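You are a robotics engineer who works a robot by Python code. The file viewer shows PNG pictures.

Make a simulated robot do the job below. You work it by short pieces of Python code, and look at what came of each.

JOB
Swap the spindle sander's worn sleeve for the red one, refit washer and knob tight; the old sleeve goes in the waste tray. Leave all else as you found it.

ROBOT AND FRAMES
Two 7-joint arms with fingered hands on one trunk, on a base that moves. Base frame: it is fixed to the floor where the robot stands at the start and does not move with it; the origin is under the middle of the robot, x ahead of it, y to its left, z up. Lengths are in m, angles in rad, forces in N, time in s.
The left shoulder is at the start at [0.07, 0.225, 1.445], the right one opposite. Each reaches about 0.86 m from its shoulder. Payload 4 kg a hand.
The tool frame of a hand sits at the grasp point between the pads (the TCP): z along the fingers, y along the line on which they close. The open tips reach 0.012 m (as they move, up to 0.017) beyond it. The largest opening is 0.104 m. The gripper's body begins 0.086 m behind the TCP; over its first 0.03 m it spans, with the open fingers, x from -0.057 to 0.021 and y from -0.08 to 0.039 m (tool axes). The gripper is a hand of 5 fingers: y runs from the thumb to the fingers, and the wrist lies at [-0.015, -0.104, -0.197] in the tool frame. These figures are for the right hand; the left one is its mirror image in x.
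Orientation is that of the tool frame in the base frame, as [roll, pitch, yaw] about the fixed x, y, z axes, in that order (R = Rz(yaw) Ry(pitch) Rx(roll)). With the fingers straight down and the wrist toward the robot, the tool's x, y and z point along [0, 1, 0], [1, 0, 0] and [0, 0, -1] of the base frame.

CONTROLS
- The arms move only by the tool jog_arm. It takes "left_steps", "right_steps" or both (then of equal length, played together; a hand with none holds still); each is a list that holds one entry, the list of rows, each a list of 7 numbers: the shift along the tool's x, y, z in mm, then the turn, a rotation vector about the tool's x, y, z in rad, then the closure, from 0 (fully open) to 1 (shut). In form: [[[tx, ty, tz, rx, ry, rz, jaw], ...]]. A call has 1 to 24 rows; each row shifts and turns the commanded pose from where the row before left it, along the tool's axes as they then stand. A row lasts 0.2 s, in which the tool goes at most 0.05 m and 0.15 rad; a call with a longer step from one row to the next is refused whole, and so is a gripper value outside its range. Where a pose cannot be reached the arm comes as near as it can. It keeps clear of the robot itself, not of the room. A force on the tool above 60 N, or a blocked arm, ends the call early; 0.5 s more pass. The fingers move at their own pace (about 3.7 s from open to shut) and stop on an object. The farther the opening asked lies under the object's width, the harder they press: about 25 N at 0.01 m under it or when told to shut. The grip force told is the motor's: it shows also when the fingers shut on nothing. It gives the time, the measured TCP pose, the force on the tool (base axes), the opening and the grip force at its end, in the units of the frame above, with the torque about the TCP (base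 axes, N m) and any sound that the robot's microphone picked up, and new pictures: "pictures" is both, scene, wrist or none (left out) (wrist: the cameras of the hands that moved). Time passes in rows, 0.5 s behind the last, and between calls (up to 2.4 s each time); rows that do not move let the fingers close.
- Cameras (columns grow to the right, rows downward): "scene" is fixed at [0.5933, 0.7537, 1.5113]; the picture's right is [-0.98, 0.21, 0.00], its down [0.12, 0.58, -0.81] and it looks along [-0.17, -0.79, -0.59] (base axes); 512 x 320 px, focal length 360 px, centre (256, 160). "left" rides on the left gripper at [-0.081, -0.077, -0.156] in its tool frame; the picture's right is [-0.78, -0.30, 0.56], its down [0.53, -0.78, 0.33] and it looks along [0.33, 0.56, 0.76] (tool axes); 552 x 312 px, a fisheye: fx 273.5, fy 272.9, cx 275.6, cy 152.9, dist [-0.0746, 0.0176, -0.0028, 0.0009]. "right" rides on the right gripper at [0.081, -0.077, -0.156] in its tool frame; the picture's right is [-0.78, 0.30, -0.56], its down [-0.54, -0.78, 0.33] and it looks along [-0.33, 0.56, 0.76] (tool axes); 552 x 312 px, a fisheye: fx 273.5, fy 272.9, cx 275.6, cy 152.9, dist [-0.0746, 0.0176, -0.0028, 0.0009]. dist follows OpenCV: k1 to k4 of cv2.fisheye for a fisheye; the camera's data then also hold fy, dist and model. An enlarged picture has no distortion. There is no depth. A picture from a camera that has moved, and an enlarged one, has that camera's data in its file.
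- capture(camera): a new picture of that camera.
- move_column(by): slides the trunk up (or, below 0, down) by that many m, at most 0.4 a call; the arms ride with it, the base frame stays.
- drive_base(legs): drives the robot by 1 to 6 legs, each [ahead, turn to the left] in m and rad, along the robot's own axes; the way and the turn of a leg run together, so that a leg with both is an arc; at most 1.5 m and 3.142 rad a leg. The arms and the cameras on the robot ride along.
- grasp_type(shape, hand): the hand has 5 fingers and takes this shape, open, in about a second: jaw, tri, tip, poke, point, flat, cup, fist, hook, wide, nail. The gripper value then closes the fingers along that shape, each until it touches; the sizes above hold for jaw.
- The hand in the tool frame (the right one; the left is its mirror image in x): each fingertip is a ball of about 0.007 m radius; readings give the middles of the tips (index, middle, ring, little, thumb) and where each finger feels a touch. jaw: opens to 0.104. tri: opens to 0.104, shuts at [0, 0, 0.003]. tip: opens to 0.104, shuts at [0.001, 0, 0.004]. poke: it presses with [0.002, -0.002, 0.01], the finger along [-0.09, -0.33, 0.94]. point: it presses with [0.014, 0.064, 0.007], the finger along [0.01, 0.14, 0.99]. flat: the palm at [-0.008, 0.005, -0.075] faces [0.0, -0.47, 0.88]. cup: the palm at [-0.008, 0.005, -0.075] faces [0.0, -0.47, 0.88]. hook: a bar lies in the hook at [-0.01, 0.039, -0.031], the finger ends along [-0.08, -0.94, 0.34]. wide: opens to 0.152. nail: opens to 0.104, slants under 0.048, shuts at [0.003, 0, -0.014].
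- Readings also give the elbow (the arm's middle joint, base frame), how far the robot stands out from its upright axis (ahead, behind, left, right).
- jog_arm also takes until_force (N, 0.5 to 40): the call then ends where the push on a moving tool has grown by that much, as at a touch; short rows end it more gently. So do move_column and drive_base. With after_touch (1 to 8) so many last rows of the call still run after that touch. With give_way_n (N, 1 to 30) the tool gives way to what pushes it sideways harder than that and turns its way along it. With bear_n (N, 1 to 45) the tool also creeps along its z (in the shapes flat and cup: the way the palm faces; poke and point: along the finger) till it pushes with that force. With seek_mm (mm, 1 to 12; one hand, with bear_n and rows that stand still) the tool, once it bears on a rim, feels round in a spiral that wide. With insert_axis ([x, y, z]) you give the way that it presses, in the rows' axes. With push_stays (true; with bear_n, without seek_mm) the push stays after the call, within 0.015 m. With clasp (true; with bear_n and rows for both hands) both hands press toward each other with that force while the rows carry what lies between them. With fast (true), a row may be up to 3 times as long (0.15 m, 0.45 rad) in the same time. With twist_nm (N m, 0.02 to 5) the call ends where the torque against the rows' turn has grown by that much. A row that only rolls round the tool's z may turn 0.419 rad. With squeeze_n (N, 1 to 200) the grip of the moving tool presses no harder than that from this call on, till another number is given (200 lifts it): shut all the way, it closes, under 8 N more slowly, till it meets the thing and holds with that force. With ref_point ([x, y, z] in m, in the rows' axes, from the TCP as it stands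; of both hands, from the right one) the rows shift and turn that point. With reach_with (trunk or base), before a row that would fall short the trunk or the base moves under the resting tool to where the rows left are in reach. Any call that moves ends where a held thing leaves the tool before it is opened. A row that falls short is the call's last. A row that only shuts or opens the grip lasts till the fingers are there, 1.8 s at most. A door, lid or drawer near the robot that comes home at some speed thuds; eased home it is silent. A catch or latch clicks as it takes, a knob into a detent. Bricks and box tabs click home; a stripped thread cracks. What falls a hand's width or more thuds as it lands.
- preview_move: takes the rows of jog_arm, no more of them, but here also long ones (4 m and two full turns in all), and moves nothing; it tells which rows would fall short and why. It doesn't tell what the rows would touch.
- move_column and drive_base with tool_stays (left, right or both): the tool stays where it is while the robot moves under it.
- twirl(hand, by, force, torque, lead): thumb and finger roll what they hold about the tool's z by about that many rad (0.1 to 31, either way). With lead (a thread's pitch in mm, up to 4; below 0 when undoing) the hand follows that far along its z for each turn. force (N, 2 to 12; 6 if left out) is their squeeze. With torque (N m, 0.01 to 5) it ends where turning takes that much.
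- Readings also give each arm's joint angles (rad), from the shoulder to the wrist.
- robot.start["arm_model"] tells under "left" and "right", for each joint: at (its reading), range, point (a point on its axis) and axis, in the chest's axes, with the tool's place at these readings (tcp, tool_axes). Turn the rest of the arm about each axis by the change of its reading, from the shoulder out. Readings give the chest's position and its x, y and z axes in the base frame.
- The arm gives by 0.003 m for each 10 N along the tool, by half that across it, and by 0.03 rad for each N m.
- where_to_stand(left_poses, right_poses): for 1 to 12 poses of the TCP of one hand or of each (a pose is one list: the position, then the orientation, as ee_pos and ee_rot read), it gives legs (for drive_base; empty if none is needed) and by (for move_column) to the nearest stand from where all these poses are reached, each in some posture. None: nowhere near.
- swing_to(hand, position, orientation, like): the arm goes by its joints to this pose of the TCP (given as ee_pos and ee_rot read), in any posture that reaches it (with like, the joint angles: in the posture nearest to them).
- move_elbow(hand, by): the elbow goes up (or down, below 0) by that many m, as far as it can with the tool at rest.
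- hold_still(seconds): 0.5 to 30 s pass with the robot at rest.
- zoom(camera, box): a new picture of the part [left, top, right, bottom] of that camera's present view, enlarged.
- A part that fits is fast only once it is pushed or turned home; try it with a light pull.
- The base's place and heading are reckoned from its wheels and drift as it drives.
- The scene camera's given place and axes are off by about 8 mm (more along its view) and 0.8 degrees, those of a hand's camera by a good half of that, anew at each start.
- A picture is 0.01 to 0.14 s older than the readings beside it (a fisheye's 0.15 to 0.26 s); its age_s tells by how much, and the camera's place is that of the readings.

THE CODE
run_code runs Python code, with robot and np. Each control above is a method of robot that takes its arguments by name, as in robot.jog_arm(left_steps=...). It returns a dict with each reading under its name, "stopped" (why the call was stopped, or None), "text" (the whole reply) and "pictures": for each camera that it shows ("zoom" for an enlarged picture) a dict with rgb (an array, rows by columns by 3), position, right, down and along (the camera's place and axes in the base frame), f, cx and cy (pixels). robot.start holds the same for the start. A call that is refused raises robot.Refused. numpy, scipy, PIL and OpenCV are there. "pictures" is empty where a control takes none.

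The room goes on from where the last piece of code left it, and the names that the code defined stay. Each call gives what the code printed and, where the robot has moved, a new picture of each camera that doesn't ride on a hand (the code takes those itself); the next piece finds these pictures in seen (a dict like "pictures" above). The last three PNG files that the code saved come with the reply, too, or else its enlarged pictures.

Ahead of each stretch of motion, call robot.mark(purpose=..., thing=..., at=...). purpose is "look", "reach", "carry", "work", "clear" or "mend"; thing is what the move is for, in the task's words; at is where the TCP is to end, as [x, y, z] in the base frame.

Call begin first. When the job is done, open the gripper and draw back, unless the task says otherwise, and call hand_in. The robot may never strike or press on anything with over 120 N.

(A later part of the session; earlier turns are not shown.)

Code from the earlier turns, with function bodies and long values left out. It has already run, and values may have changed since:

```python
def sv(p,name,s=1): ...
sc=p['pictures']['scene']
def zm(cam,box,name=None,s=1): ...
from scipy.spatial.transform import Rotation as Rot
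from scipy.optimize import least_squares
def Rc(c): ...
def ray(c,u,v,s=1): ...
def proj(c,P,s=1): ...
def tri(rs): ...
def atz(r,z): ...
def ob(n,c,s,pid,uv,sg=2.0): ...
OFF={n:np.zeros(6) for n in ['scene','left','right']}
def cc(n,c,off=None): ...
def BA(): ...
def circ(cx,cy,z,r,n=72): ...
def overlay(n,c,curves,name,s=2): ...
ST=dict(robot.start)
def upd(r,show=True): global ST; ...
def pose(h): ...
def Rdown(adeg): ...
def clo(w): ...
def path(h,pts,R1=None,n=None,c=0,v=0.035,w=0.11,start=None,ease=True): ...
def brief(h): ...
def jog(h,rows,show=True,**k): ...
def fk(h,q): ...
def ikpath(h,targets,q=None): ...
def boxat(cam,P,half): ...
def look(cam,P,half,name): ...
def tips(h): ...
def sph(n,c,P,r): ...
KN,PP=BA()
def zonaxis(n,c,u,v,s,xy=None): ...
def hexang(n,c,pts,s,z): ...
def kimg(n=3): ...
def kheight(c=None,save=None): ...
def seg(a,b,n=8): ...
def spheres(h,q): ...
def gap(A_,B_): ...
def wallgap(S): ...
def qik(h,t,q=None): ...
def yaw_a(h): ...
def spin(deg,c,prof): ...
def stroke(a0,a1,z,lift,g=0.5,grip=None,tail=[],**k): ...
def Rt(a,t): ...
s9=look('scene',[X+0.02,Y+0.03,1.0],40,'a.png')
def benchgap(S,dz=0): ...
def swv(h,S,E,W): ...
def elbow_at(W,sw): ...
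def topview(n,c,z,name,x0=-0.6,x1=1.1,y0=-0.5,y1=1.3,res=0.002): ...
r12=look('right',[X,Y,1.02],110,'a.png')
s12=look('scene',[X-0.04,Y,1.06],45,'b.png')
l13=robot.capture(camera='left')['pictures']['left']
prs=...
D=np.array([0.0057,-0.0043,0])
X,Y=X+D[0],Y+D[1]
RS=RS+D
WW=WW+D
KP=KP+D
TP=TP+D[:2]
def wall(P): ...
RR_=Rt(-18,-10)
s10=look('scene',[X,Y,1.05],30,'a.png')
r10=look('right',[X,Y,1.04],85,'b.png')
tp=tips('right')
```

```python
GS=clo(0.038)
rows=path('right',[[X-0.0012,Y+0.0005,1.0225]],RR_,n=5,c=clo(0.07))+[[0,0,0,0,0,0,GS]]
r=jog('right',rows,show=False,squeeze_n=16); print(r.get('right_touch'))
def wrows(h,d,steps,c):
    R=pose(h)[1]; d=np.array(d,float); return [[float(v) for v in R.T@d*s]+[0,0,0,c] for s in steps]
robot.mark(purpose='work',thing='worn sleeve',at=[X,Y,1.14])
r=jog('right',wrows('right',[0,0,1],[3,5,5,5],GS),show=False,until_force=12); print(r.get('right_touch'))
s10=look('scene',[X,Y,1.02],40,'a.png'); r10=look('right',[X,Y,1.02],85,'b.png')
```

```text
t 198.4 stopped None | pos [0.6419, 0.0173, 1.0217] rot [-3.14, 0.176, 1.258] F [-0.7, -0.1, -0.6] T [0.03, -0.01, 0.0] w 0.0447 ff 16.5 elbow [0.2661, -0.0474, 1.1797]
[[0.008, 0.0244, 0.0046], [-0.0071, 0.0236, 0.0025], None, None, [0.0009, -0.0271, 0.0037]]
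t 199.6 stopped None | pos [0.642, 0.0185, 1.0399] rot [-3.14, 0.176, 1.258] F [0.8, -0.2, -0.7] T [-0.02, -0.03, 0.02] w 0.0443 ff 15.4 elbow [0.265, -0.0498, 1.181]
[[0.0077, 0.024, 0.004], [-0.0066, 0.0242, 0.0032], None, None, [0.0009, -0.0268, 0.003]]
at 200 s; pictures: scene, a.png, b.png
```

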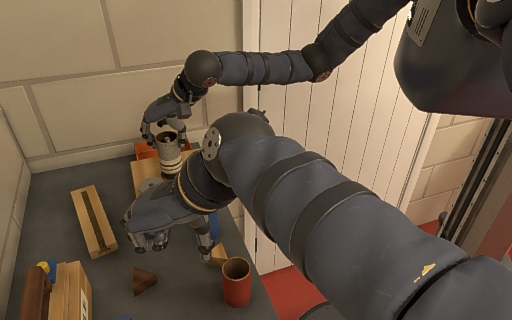

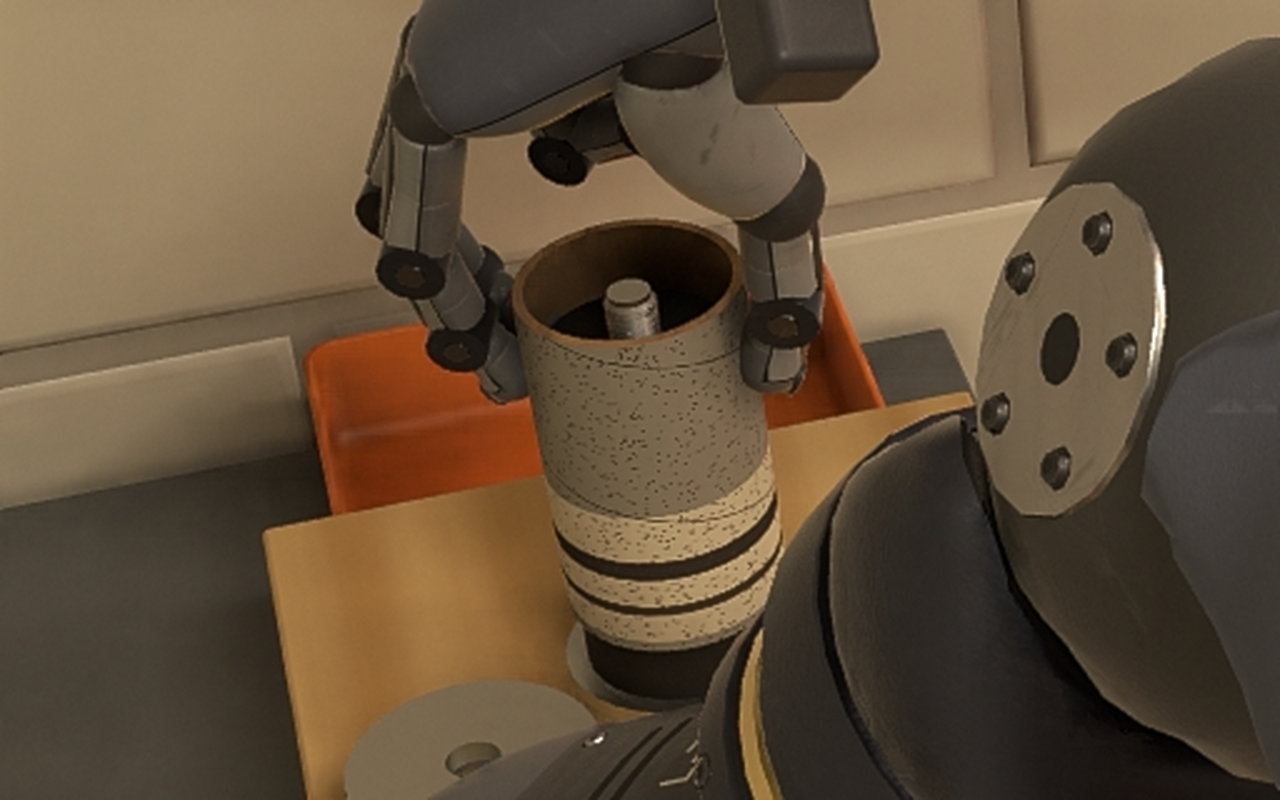

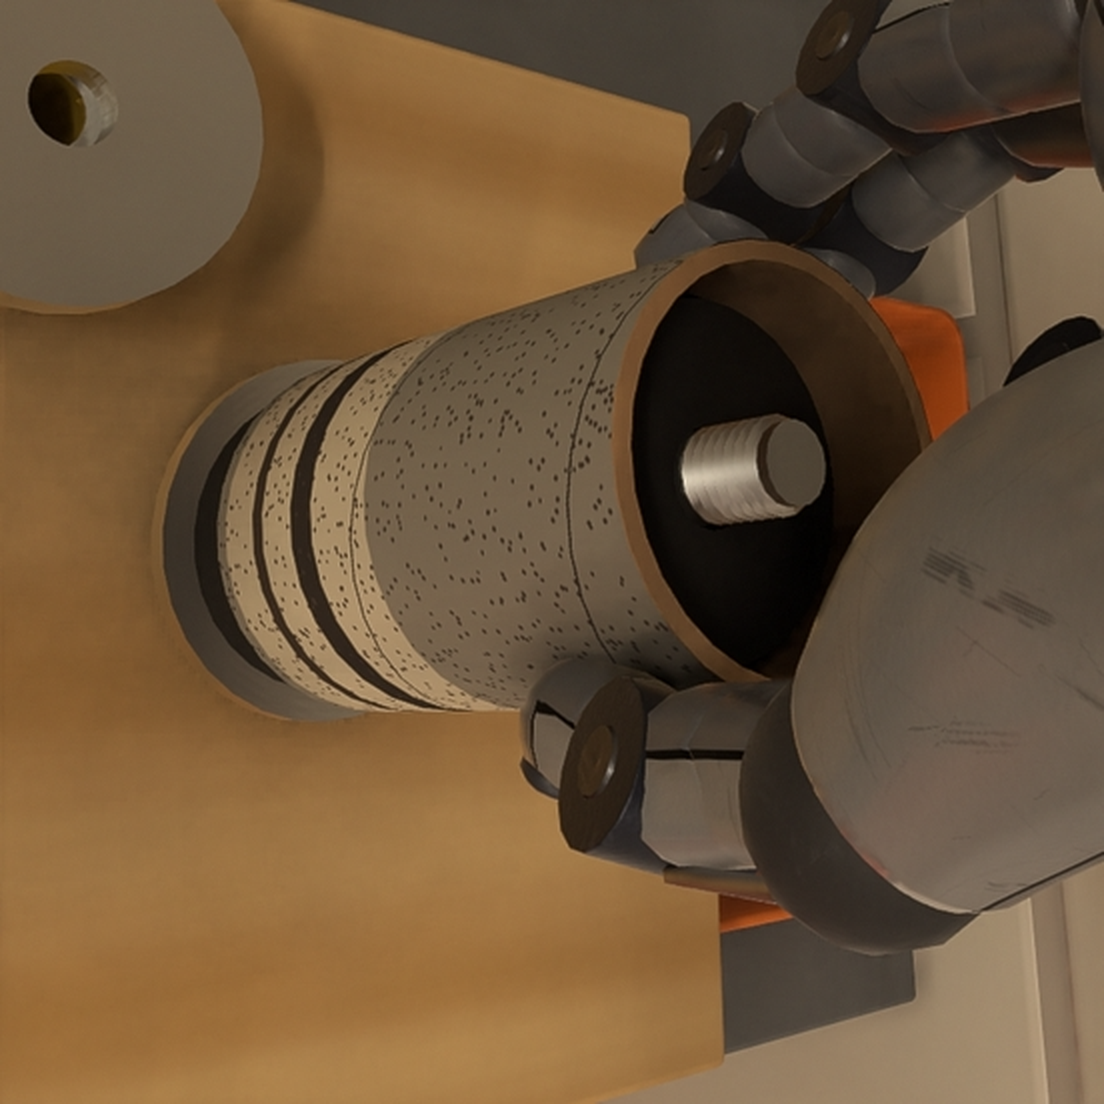

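```python
RT_=Rt(-8,-10)
q=None
for P,R in [([X,Y,1.14],RR_),([TP[0],TP[1],1.09],RT_),([TP[0],TP[1],0.935],RT_)]:
    q=ikpath('right',[(P,R)],q); print(wall(fk('right',q)[2][3]))
robot.mark(purpose='carry',thing='worn sleeve',at=[TP[0],TP[1],0.935])
p0,R0_=pose('right')
rows=wrows('right',[0,0,1],[6,11,14,15,15,15,15],GS)
p1=p0+[0,0,0.091]
rows+=path('right',[[p1[0],p1[1],1.153],[TP[0]-0.003,TP[1]+0.02,1.14],[TP[0],TP[1],1.04],[TP[0],TP[1],0.985]],RT_,c=GS,start=(p1,R0_),n=15)
pv=robot.preview_move(right_steps=[rows])['text']; print(pv)
if pv.startswith('every'):
    r=jog('right',rows); print('wall',wall(np.array(ST['right_elbow'])))
s10=look('scene',[TP[0],TP[1],0.96],40,'a.png'); r10=look('right',[TP[0],TP[1],0.93],115,'b.png')
overlay('right',r10,[circ(TP[0],TP[1],0.862,0.027)],'b.png',2)
```

```text
[0.6423 0.0181 1.14  ] q [ 0.72  0.18 -0.75  1.67  0.09 -1.66  0.6 ] elbow [ 0.297 -0.059  1.209] wrist [0.549 0.069 1.337] err 0.0
[0.2381]
[ 0.6607 -0.1533  1.09  ] q [ 0.72  0.44 -0.6   1.38  0.42 -1.21  0.19] elbow [ 0.255 -0.133  1.229] wrist [ 0.56  -0.12   1.287] err 0.001
[0.1714]
[ 0.6607 -0.1533  0.935 ] q [ 0.64  0.32 -0.66  0.97  0.33 -0.78  0.16] elbow [ 0.258 -0.092  1.2  ] wrist [ 0.56  -0.12   1.132] err 0.001
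[0.211]
every row is in reach
right fingertips at the last pose, as now bent (base frame): [[0.69, -0.149, 0.979], [0.687, -0.167, 0.982], [0.653, -0.166, 1.053], [0.652, -0.177, 1.06], [0.629, -0.149, 0.982]]
t: 204.5
left_ee_pos: [0.6284, 0.4053, 1.1225]
left_ee_rot: [3.138, -0.004, 1.034]
left_wrist_force: [0.1, 0.3, -0.2]
left_ft_torque: [0.03, -0.04, -0.02]
left_gripper_width: 0.079
left_finger_force: 0.2
left_shape: tri
left_fingertips: [[-0.0092, 0.0462, 0.0036], [0.0091, 0.0458, 0.0033], [0.0247, -0.0071, -0.0559], [0.0373, -0.0088, -0.0618], [-0.0007, -0.0472, 0.0028]]
left_joint angles: [0.468, 1.3, -0.841, 2.264, 0.661, -1.002, 0.887]
left_elbow: [0.4325, 0.7587, 1.361]
right_ee_pos: [0.6596, -0.1536, 0.9848]
right_ee_rot: [-3.142, 0.171, 1.43]
right_wrist_force: [-0.4, 0.6, -0.4]
right_ft_torque: [-0.04, -0.02, -0.01]
right_gripper_width: 0.0434
right_finger_force: 14.6
right_shape: tri
right_fingertips: [[0.0079, 0.0292, 0.0042], [-0.0087, 0.0285, 0.0038], [-0.025, -0.0037, -0.0645], [-0.0366, -0.0047, -0.0708], [0.0006, -0.0324, 0.0035]]
right_touch: [[0.0083, 0.0247, 0.0042], [-0.0069, 0.0238, 0.0037], -, -, [0.0028, -0.0268, 0.0025]]
right_joint angles: [0.637, 0.372, -0.632, 1.152, 0.356, -0.932, 0.175]
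right_elbow: [0.2457, -0.1082, 1.2046]
right joints allow a turn about the tool's z of: [1.571, -1.047]
trunk travel left (down, up): [-0.941, -0.001]
robot x, y, heading: [0.1206, 0.3006, -0.369]
stands out: [0.733, 0.27, 0.614, 0.412]
chest position: [0.1184, 0.3003, 1.4456]
chest axes: [[0.9331, -0.3595, -0.0002], [0.3595, 0.9331, -0.0001], [0.0002, 0.0, 1.0]]
stops so far: 2
wall [0.1969]
at 205 s; pictures: scene, a.png, b.png
```

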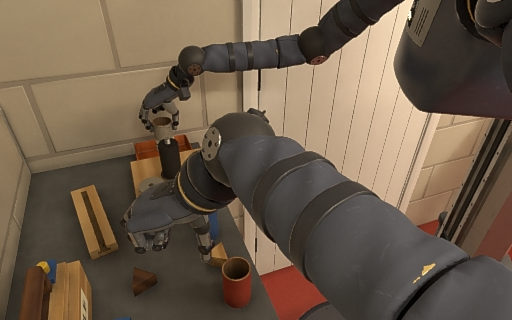

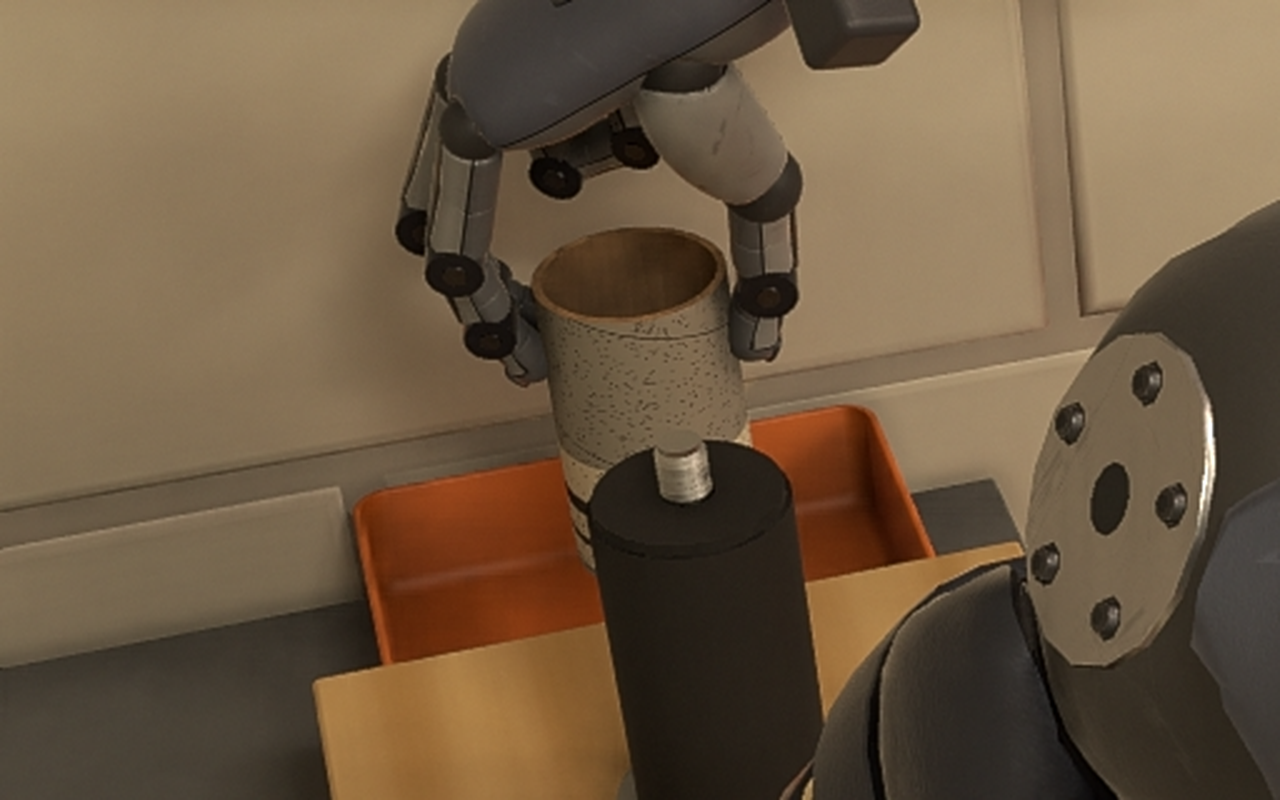

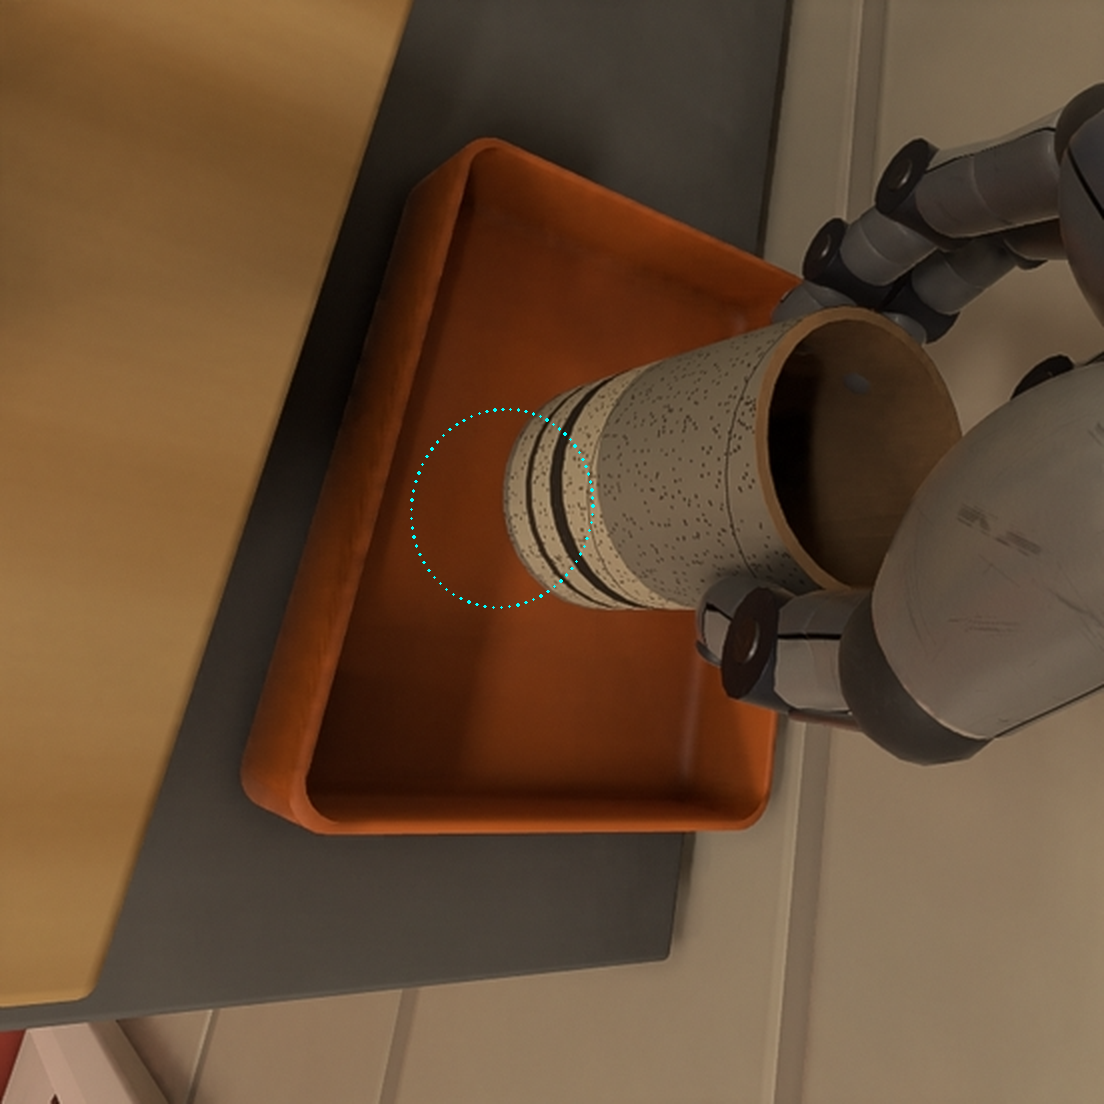

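```python
def ring(c,ax,r,n=240):
    ax=ax/np.linalg.norm(ax); a=np.cross(ax,[0,1,0]); a/=np.linalg.norm(a); b=np.cross(ax,a); t=np.linspace(0,2*np.pi,n); return c+r*(np.outer(np.cos(t),a)+np.outer(np.sin(t),b))
def fitcyl(obs,top0,H=0.09):
    # obs: (camname,cam,scale,depth_below_top,radius,[pts])
    rs=[(dz,r_,[ray(cc(n,c),*p,s) for p in pts]) for n,c,s,dz,r_,pts in obs]
    def f(x):
        ax=np.array([x[3],x[4],1.]); ax/=np.linalg.norm(ax); out=[]
        for dz,r_,R_ in rs:
            c0=x[:3]-ax*dz
            for o,d in R_:
                P=o+d*((c0-o)@ax)/(d@ax); out.append((np.linalg.norm(P-c0)-r_)*1000)
        return np.array(out)
    S=least_squares(f,np.r_[top0,0,0]); ax=np.r_[S.x[3:],1]; ax/=np.linalg.norm(ax)
    print('top',S.x[:3],'bottom',S.x[:3]-ax*H,'tilt deg',np.degrees(S.x[3:]),'rms mm',np.sqrt(np.mean(S.fun**2)).round(2)); return S.x[:3],ax
top,ax=fitcyl([('right',r10,2,0,0.027,[(840,307),(790,328),(756,420),(770,510),(815,576),(900,331),(958,415)]),('right',r10,2,0.09,0.027,[(503,490),(515,440),(515,548),(560,596)]),('scene',s10,2.5,0,0.027,[(531,282),(640,227),(728,265),(620,321),(570,242),(690,305)])],[TP[0],TP[1],1.0])
cv=[ring(top,ax,0.027,72),ring(top-ax*0.09,ax,0.027,72)]
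overlay('right',r10,cv,'a.png',2); overlay('scene',s10,cv,'b.png',2.5)
```

```text
top [ 0.6607 -0.1552  1.0006] bottom [ 0.6614 -0.1544  0.9106] tilt deg [-0.4434 -0.5021] rms mm 0.76
at 205 s; pictures: a.png, b.png
```

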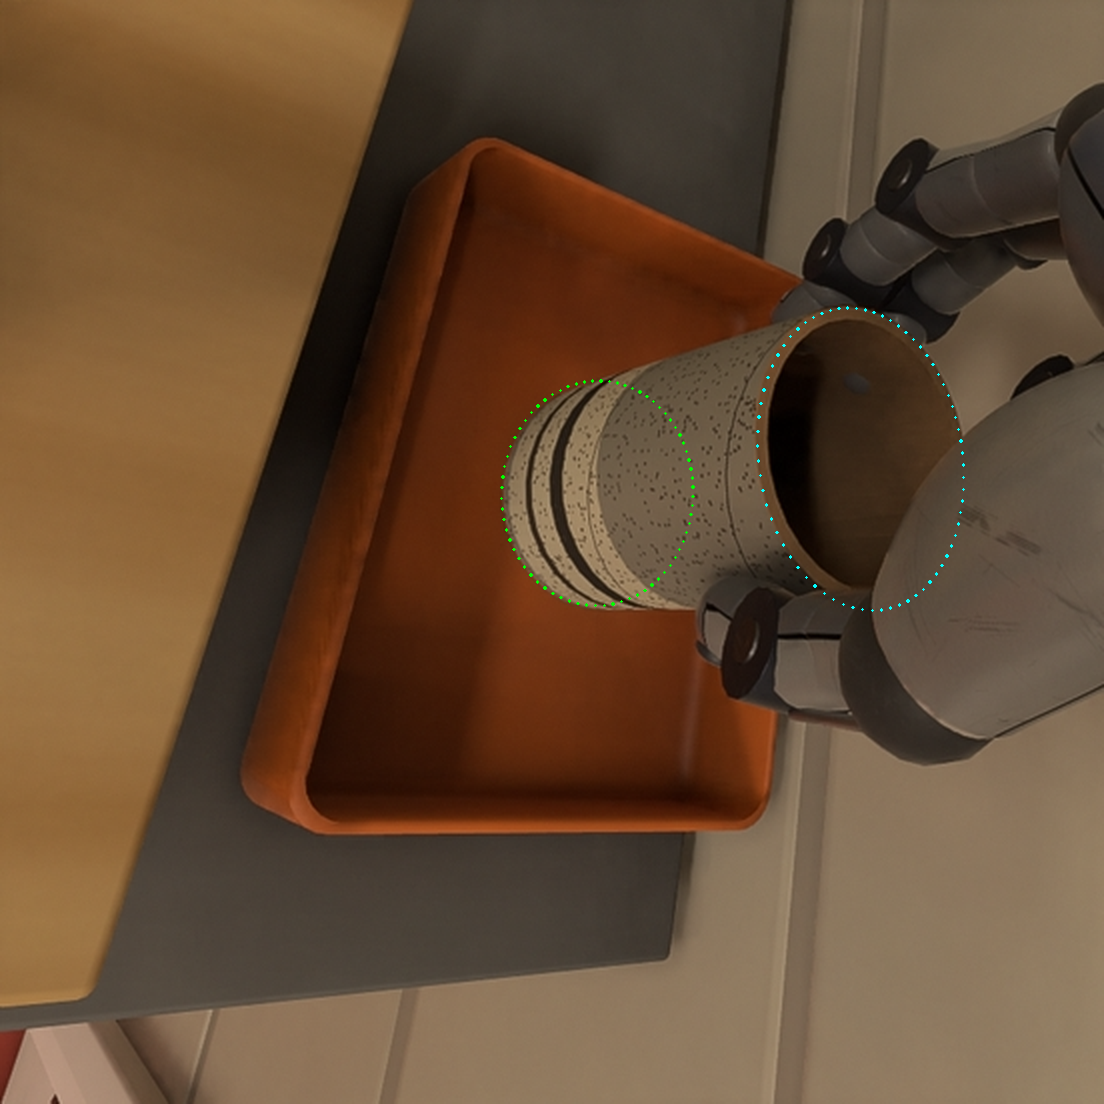

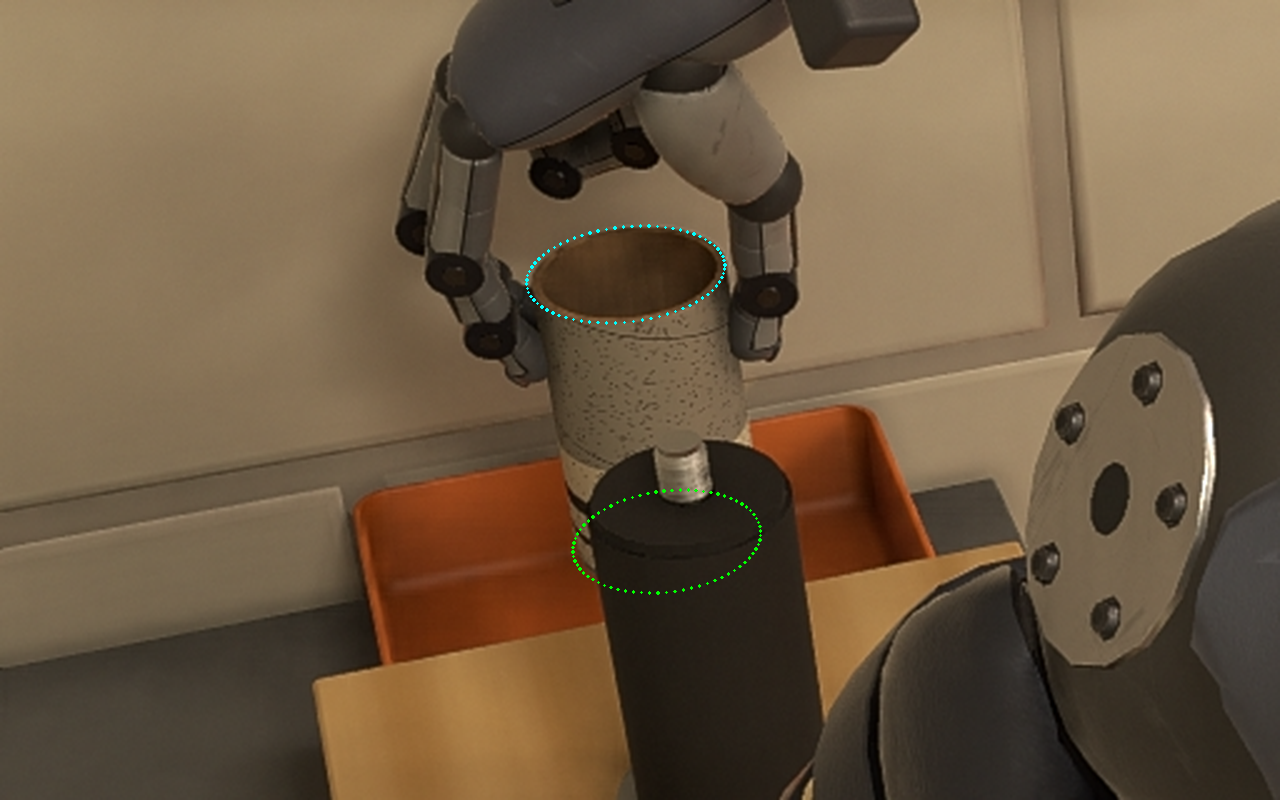

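```python
r=jog('right',wrows('right',[0,0,-1],[8,13,12,6],GS),show=False)
r=jog('right',wrows('right',[0,0,-1],[2]*9,GS),show=False,until_force=2.5)
if r['stopped'] and 'force' in r['stopped']:
    robot.mark(purpose='clear',thing='worn sleeve',at=[0.46,-0.11,1.03])
    r=jog('right',[[0,0,0,0,0,0,clo(0.076)]],show=False)
r10=look('right',[TP[0],TP[1],0.92],115,'b.png')
LS=[];q=None
for P,a in [([RS[0],RS[1],0.93],-40),([X,Y,1.14],-40),([X,Y,1.02],-40),([X,Y,1.062],-100),([X,Y,1.062],-40),([X,Y,1.062],-10),([X,Y,1.062],20),([KP[0],KP[1],0.96],-25)]:
    q=ikpath('left',[(P,Rdown(a))],q); LS.append(spheres('left',q))
for P,a,pit in [([0.47,-0.12,1.03],0,-20),([0.45,-0.11,1.03],0,-20),([0.46,-0.13,1.01],0,-25),([0.45,-0.12,1.0],5,-25)]:
    R=Rot.from_euler('y',pit,degrees=True).as_matrix()@Rt(a,-10); q=qik('right',[([TP[0],TP[1],1.0],RT_),(P,R)]); S=spheres('right',q)
    camp=np.array(P)+R@[0.081,-0.077,-0.156]; v=np.array([[-0.78,0.30,-0.56],[-0.54,-0.78,0.33],[-0.33,0.56,0.76]])@R.T@(np.array([X,Y,1.06])-camp)
    print(P,a,pit,q.round(2),fk('right',q)[2][3].round(3),'wall',round(float((wall(S[:,:3])-S[:,3]).min()),3),wall(fk('right',q)[2][3]),[round(float(gap(S,L)),3) for L in LS],'view',np.degrees(np.arctan2(v[:2],v[2])))
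```

```text
t 205.8 stopped None | pos [0.6594, -0.1528, 0.9458] rot [-3.142, 0.171, 1.428] F [-0.3, -0.3, 0.1] T [-0.02, -0.02, -0.02] w 0.0439 ff 14.3 elbow [0.2573, -0.0954, 1.201]
t 207.7 stopped stopped in row 7 (right hand): the force on the tool changed by as much as was asked; the commanded pose now lies on the row's line, as far along as the tool got | pos [0.6588, -0.1541, 0.9356] rot [-3.142, 0.171, 1.428] F [0.4, 0.8, -0.2] T [-0.04, -0.02, -0.02] w 0.044 ff 14.7 elbow [0.2562, -0.0913, 1.2021]
t 209.2 stopped None | pos [0.6584, -0.1552, 0.9368] rot [-3.142, 0.171, 1.428] F [0.1, 0.3, 0.9] T [0.03, 0.01, 0.0] w 0.0778 ff 0.0 elbow [0.2539, -0.0927, 1.2002]
[0.5331 0.333  0.93  ] q [ 0.17  0.89 -1.06  1.99  0.04 -0.84  0.96] elbow [0.398 0.697 1.23 ] wrist [0.463 0.412 1.127] err 0.001
[0.6423 0.0181 1.14  ] q [ 0.93  0.06 -1.02  1.44  0.4  -1.39  0.71] elbow [0.518 0.392 1.256] wrist [0.572 0.097 1.337] err 0.002
[0.6423 0.0181 1.02  ] q [ 0.79  0.04 -1.1   1.23  0.29 -1.11  0.73] elbow [0.488 0.396 1.22 ] wrist [0.572 0.097 1.217] err 0.0
[0.6423 0.0181 1.062 ] q [ 0.98  0.08 -1.06  1.    1.25 -1.07 -0.73] elbow [0.528 0.392 1.27 ] wrist [0.675 0.118 1.259] err 0.003
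[0.6423 0.0181 1.062 ] q [ 0.8   0.04 -1.02  1.32  0.29 -1.22  0.68] elbow [0.49  0.394 1.222] wrist [0.572 0.097 1.259] err 0.001
[0.6423 0.0181 1.062 ] q [ 0.78 -0.12 -0.99  1.22 -0.01 -1.49  1.15] elbow [0.465 0.35  1.221] wrist [0.542 0.051 1.259] err 0.0
[0.6423 0.0181 1.062 ] q [ 0.83 -0.31 -0.92  0.92 -0.17 -1.69  1.56] elbow [0.443 0.292 1.246] wrist [ 0.539 -0.004  1.259] err 0.001
[0.6894 0.0839 0.96  ] q [ 0.7   0.11 -1.04  1.14  0.14 -1.04  0.92] elbow [0.477 0.423 1.201] wrist [0.601 0.142 1.157] err 0.001
[0.47, -0.12, 1.03] 0 -20 [-0.19  0.78 -0.31  2.02  0.15 -0.6   0.4 ] [-0.002 -0.138  1.208] wall 0.092 [0.2047] [0.285, 0.156, 0.1, 0.092, 0.123, 0.102, 0.092, 0.125] view [-14.5824 -35.5156]
[0.45, -0.11, 1.03] 0 -20 [-0.27  0.78 -0.27  2.08  0.1  -0.6   0.43] [-0.022 -0.131  1.212] wall 0.105 [0.2135] [0.28, 0.157, 0.104, 0.104, 0.126, 0.111, 0.094, 0.125] view [-11.938  -34.4976]
[0.46, -0.13, 1.01] 0 -25 [-0.29  0.72 -0.23  1.95  0.09 -0.4   0.38] [-0.023 -0.116  1.2  ] wall 0.084 [0.2292] [0.297, 0.176, 0.127, 0.11, 0.151, 0.132, 0.109, 0.144] view [-15.0334 -37.5846]
[0.45, -0.12, 1.0] 5 -25 [-0.32  0.75 -0.26  1.94  0.11 -0.33  0.32] [-0.03  -0.12   1.208] wall 0.1 [0.2257] [0.3, 0.173, 0.128, 0.112, 0.156, 0.127, 0.104, 0.14] view [ -7.7798 -35.6719]
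at 209 s; pictures: scene, b.png
```

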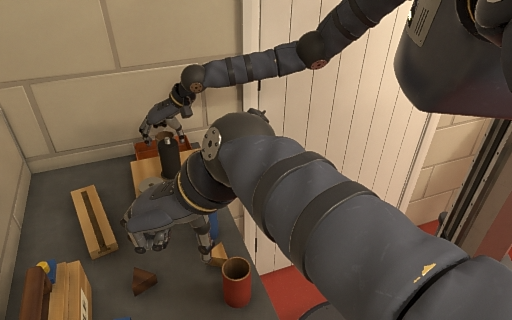

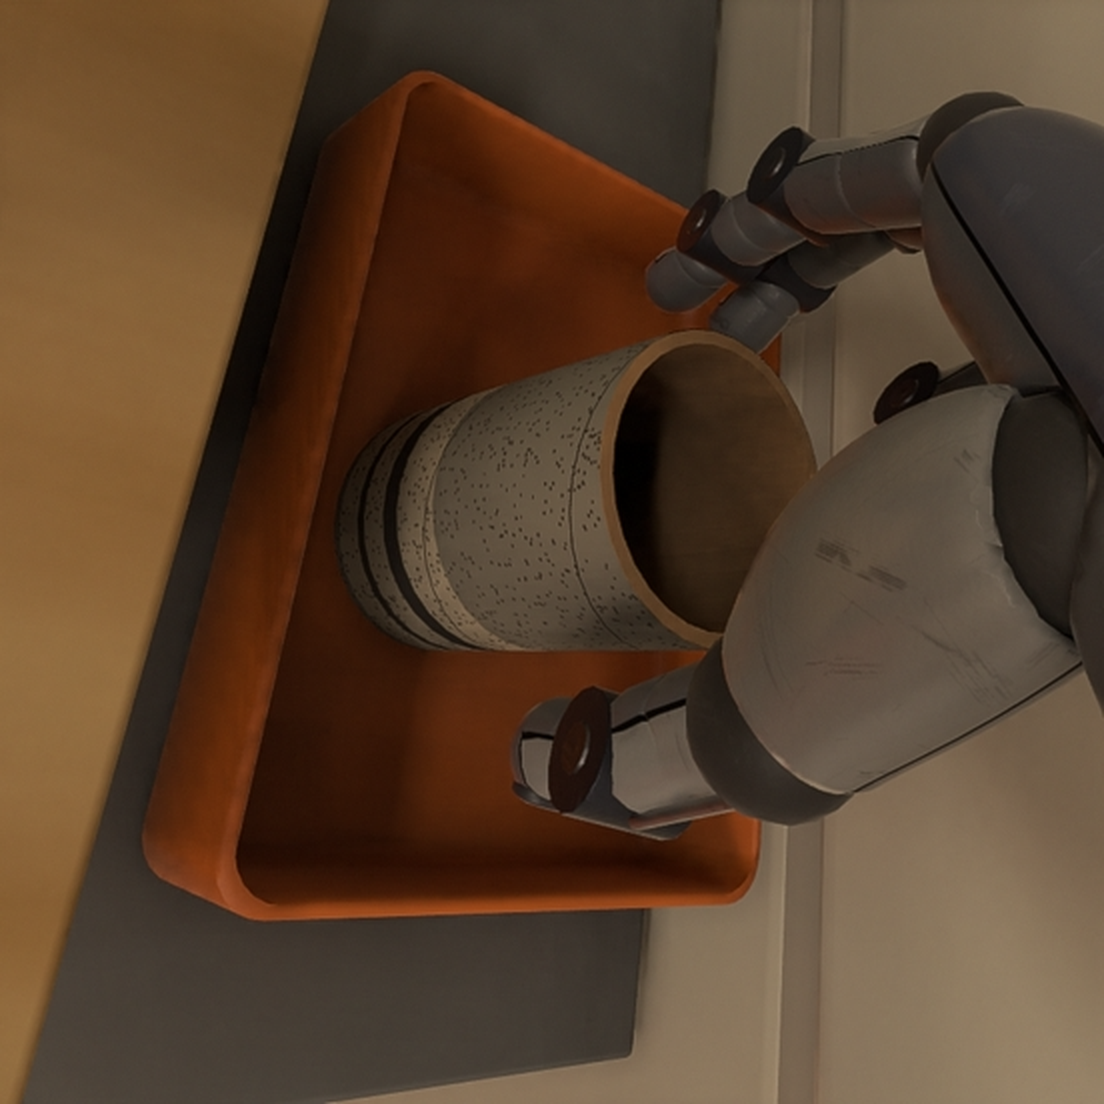

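```python
PR=[0.47,-0.11,1.07]; RP=Rot.from_euler('y',-37,degrees=True).as_matrix()@Rt(0,-10)
q=qik('right',[([TP[0],TP[1],1.0],RT_),(PR,RP)]); S=spheres('right',q); g=[round(float(gap(S,L)),3) for L in LS]; print(q,wall(fk('right',q)[2][3]),g)
assert min(g)>0.05 and wall(fk('right',q)[2][3])[0]>0.17
robot.mark(purpose='clear',thing='worn sleeve',at=PR)
p0,_=pose('right')
r=jog('right',path('right',[[p0[0],p0[1]+0.001,0.985],[p0[0]-0.01,p0[1]+0.008,1.035],PR],RP,c=clo(0.076)),show=False); print('wall',wall(np.array(ST['right_elbow'])))
assert not r['stopped']
AS=-40
robot.mark(purpose='reach',thing='red sleeve',at=[RS[0],RS[1],0.934])
r=jog('left',path('left',[[RS[0]+0.003,RS[1]+0.002,1.07],[RS[0],RS[1],0.972]],Rdown(AS),c=clo(0.078)),show=False)
s11=look('scene',[RS[0],RS[1],0.96],38,'a.png'); l12=look('left',RS-[0,0,0.01],85,'b.png')
overlay('left',l12,[circ(*RS,0.027),circ(RS[0],RS[1],RS[2]-0.09,0.027)],'b.png',2)
r13=look('right',[0.6,0.0,0.97],85,'c.png')
```

```text
[-0.38    0.6188 -0.1201  2.0679 -0.0082 -0.2891  0.3978] [0.2656] [0.282, 0.147, 0.077, 0.093, 0.099, 0.069, 0.087, 0.117]
t 212.4 stopped None | pos [0.4719, -0.1094, 1.0702] rot [2.49, 0.141, 1.462] F [-0.1, 0.5, 0.3] T [0.02, 0.01, -0.02] w 0.0774 ff 0.1 elbow [-0.0432, -0.0815, 1.1872]
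wall [0.2661]
t 214.4 stopped None | pos [0.5338, 0.3309, 0.9722] rot [3.138, 0.001, 0.877] F [-0.1, -0.5, -0.5] T [0.0, 0.04, -0.02] w 0.079 ff 0.2 elbow [0.4089, 0.7058, 1.2449]
at 214 s; pictures: scene, a.png, b.png, c.png
```

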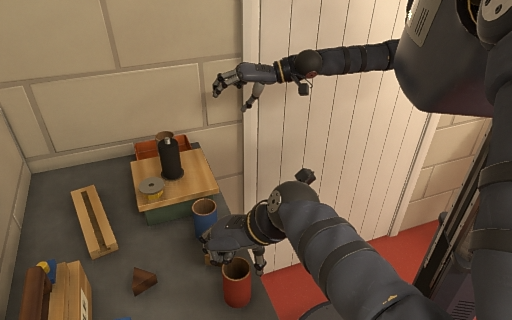

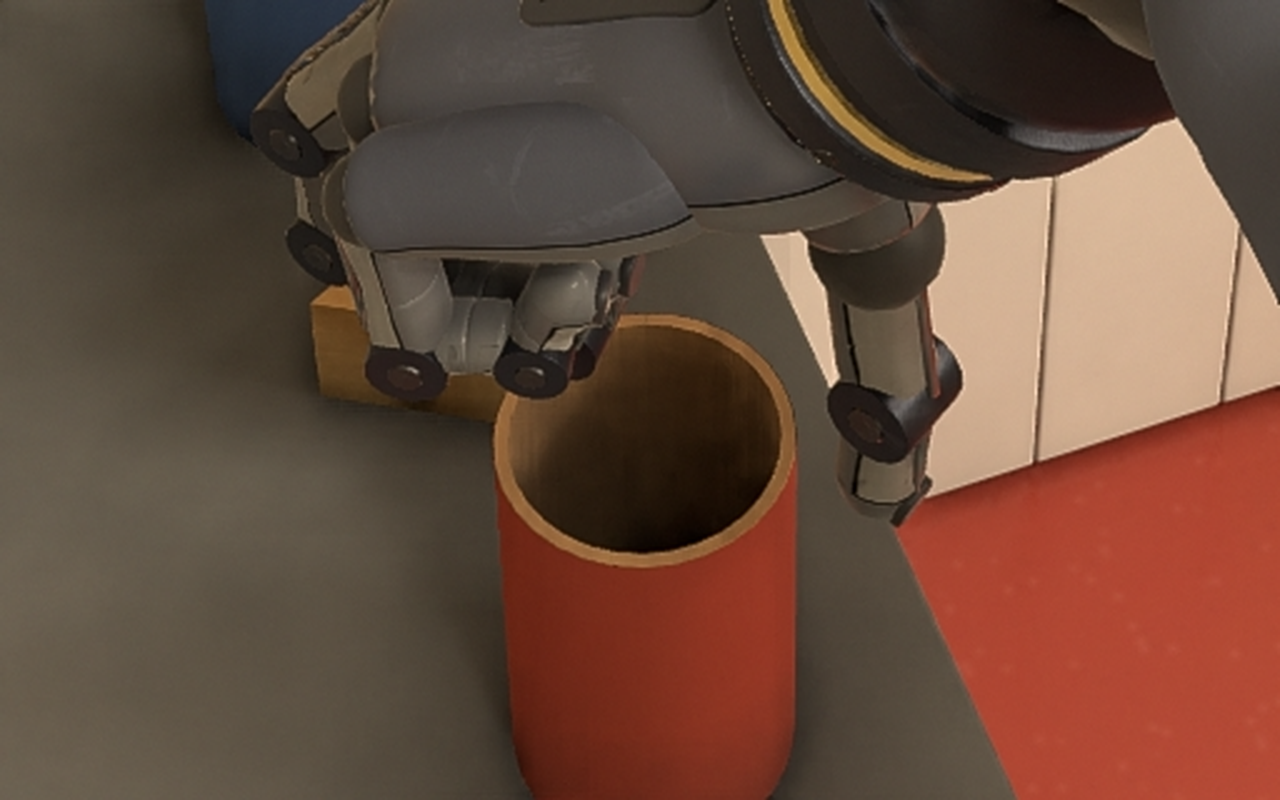

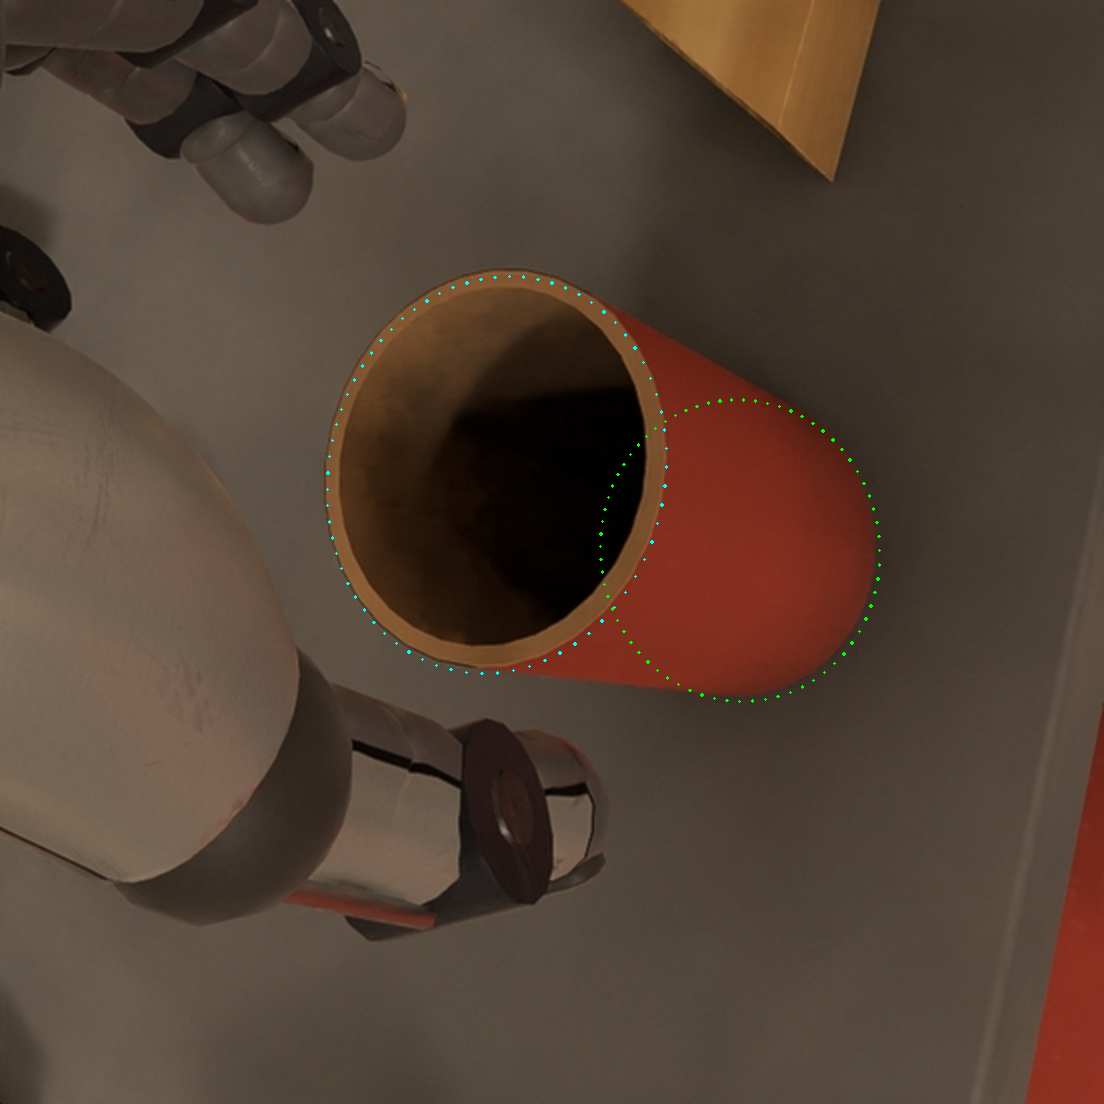

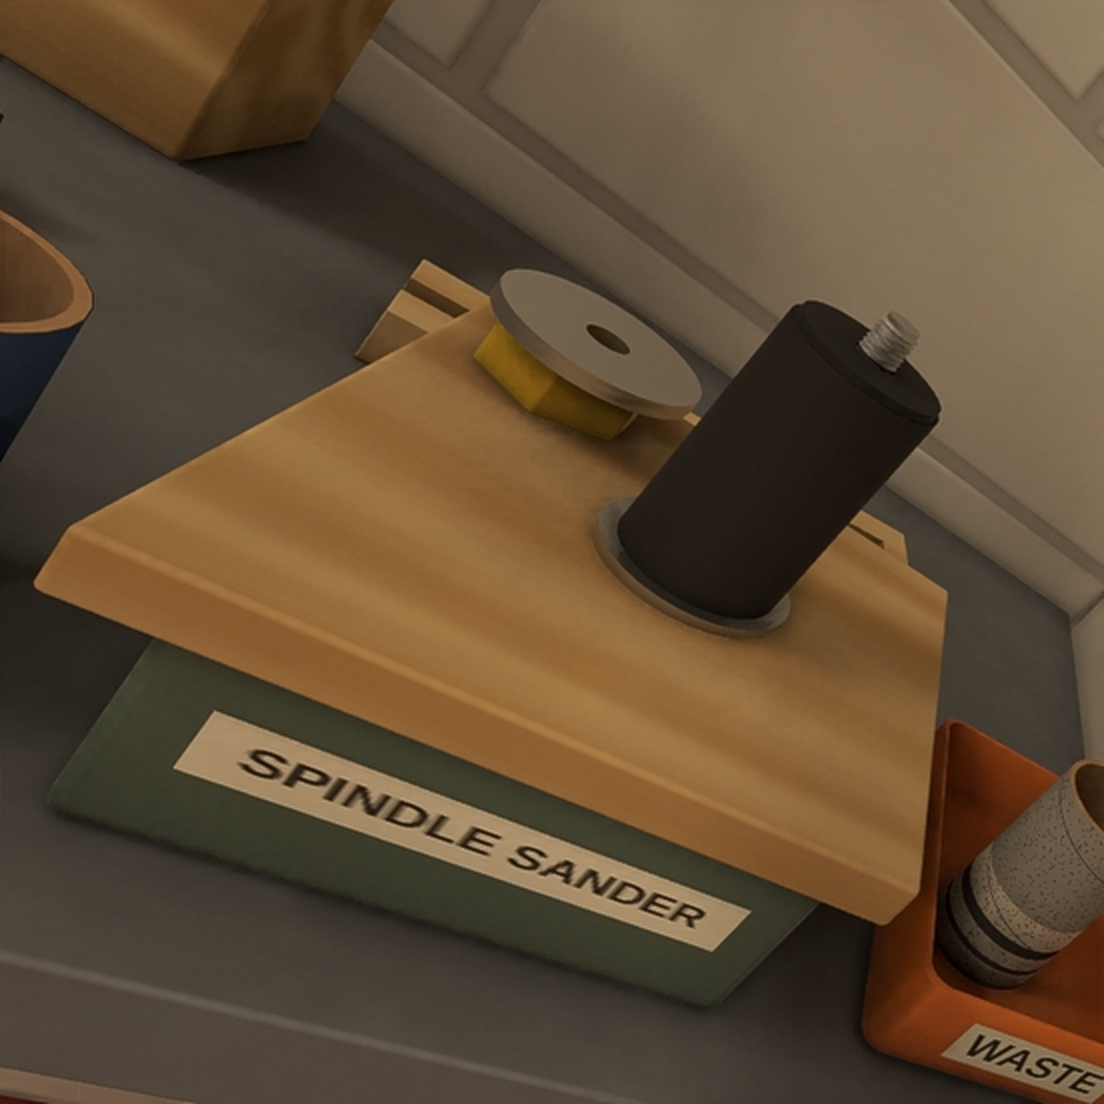

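```python
rows=path('left',[[RS[0]+0.0008,RS[1]-0.0005,0.933]],Rdown(AS),n=5,c=clo(0.07))+[[0,0,0,0,0,0,GS]]
r=jog('left',rows,show=False,squeeze_n=16); print(r.get('left_touch'))
assert ST['left_gripper_width']>0.041 and ST['left_finger_force']>8
robot.mark(purpose='carry',thing='red sleeve',at=[X,Y,1.0225])
p0,_=pose('left')
r=jog('left',path('left',[[p0[0],p0[1],1.06],[0.58,0.2,1.15],[X,Y,1.165],[X,Y,1.119]],Rdown(AS),c=GS,v=0.032),show=False); print(r.get('left_touch'))
s13=look('scene',[X,Y,1.07],36,'a.png'); l13=look('left',[X,Y,1.07],100,'b.png'); r13=look('right',[X,Y,1.06],48,'c.png')
```

```text
t 217.1 stopped None | pos [0.5338, 0.3337, 0.9329] rot [3.14, 0.002, 0.866] F [-0.2, -1.2, 0.0] T [-0.04, 0.06, 0.0] w 0.0432 ff 15.7 elbow [0.4017, 0.6983, 1.2352]
[[-0.0076, 0.0241, 0.0033], [0.0068, 0.0232, 0.0037], None, None, [-0.0008, -0.0254, 0.0023]]
t 221.7 stopped None | pos [0.6421, 0.0175, 1.1165] rot [-3.141, -0.002, 0.867] F [0.9, -0.3, 0.0] T [-0.02, -0.02, 0.01] w 0.0429 ff 12.4 elbow [0.5203, 0.3974, 1.2554]
[[-0.0085, 0.0241, 0.0038], [0.0063, 0.0232, 0.0034], None, None, [-0.0006, -0.0275, 0.0032]]
at 222 s; pictures: scene, a.png, b.png, c.png
```

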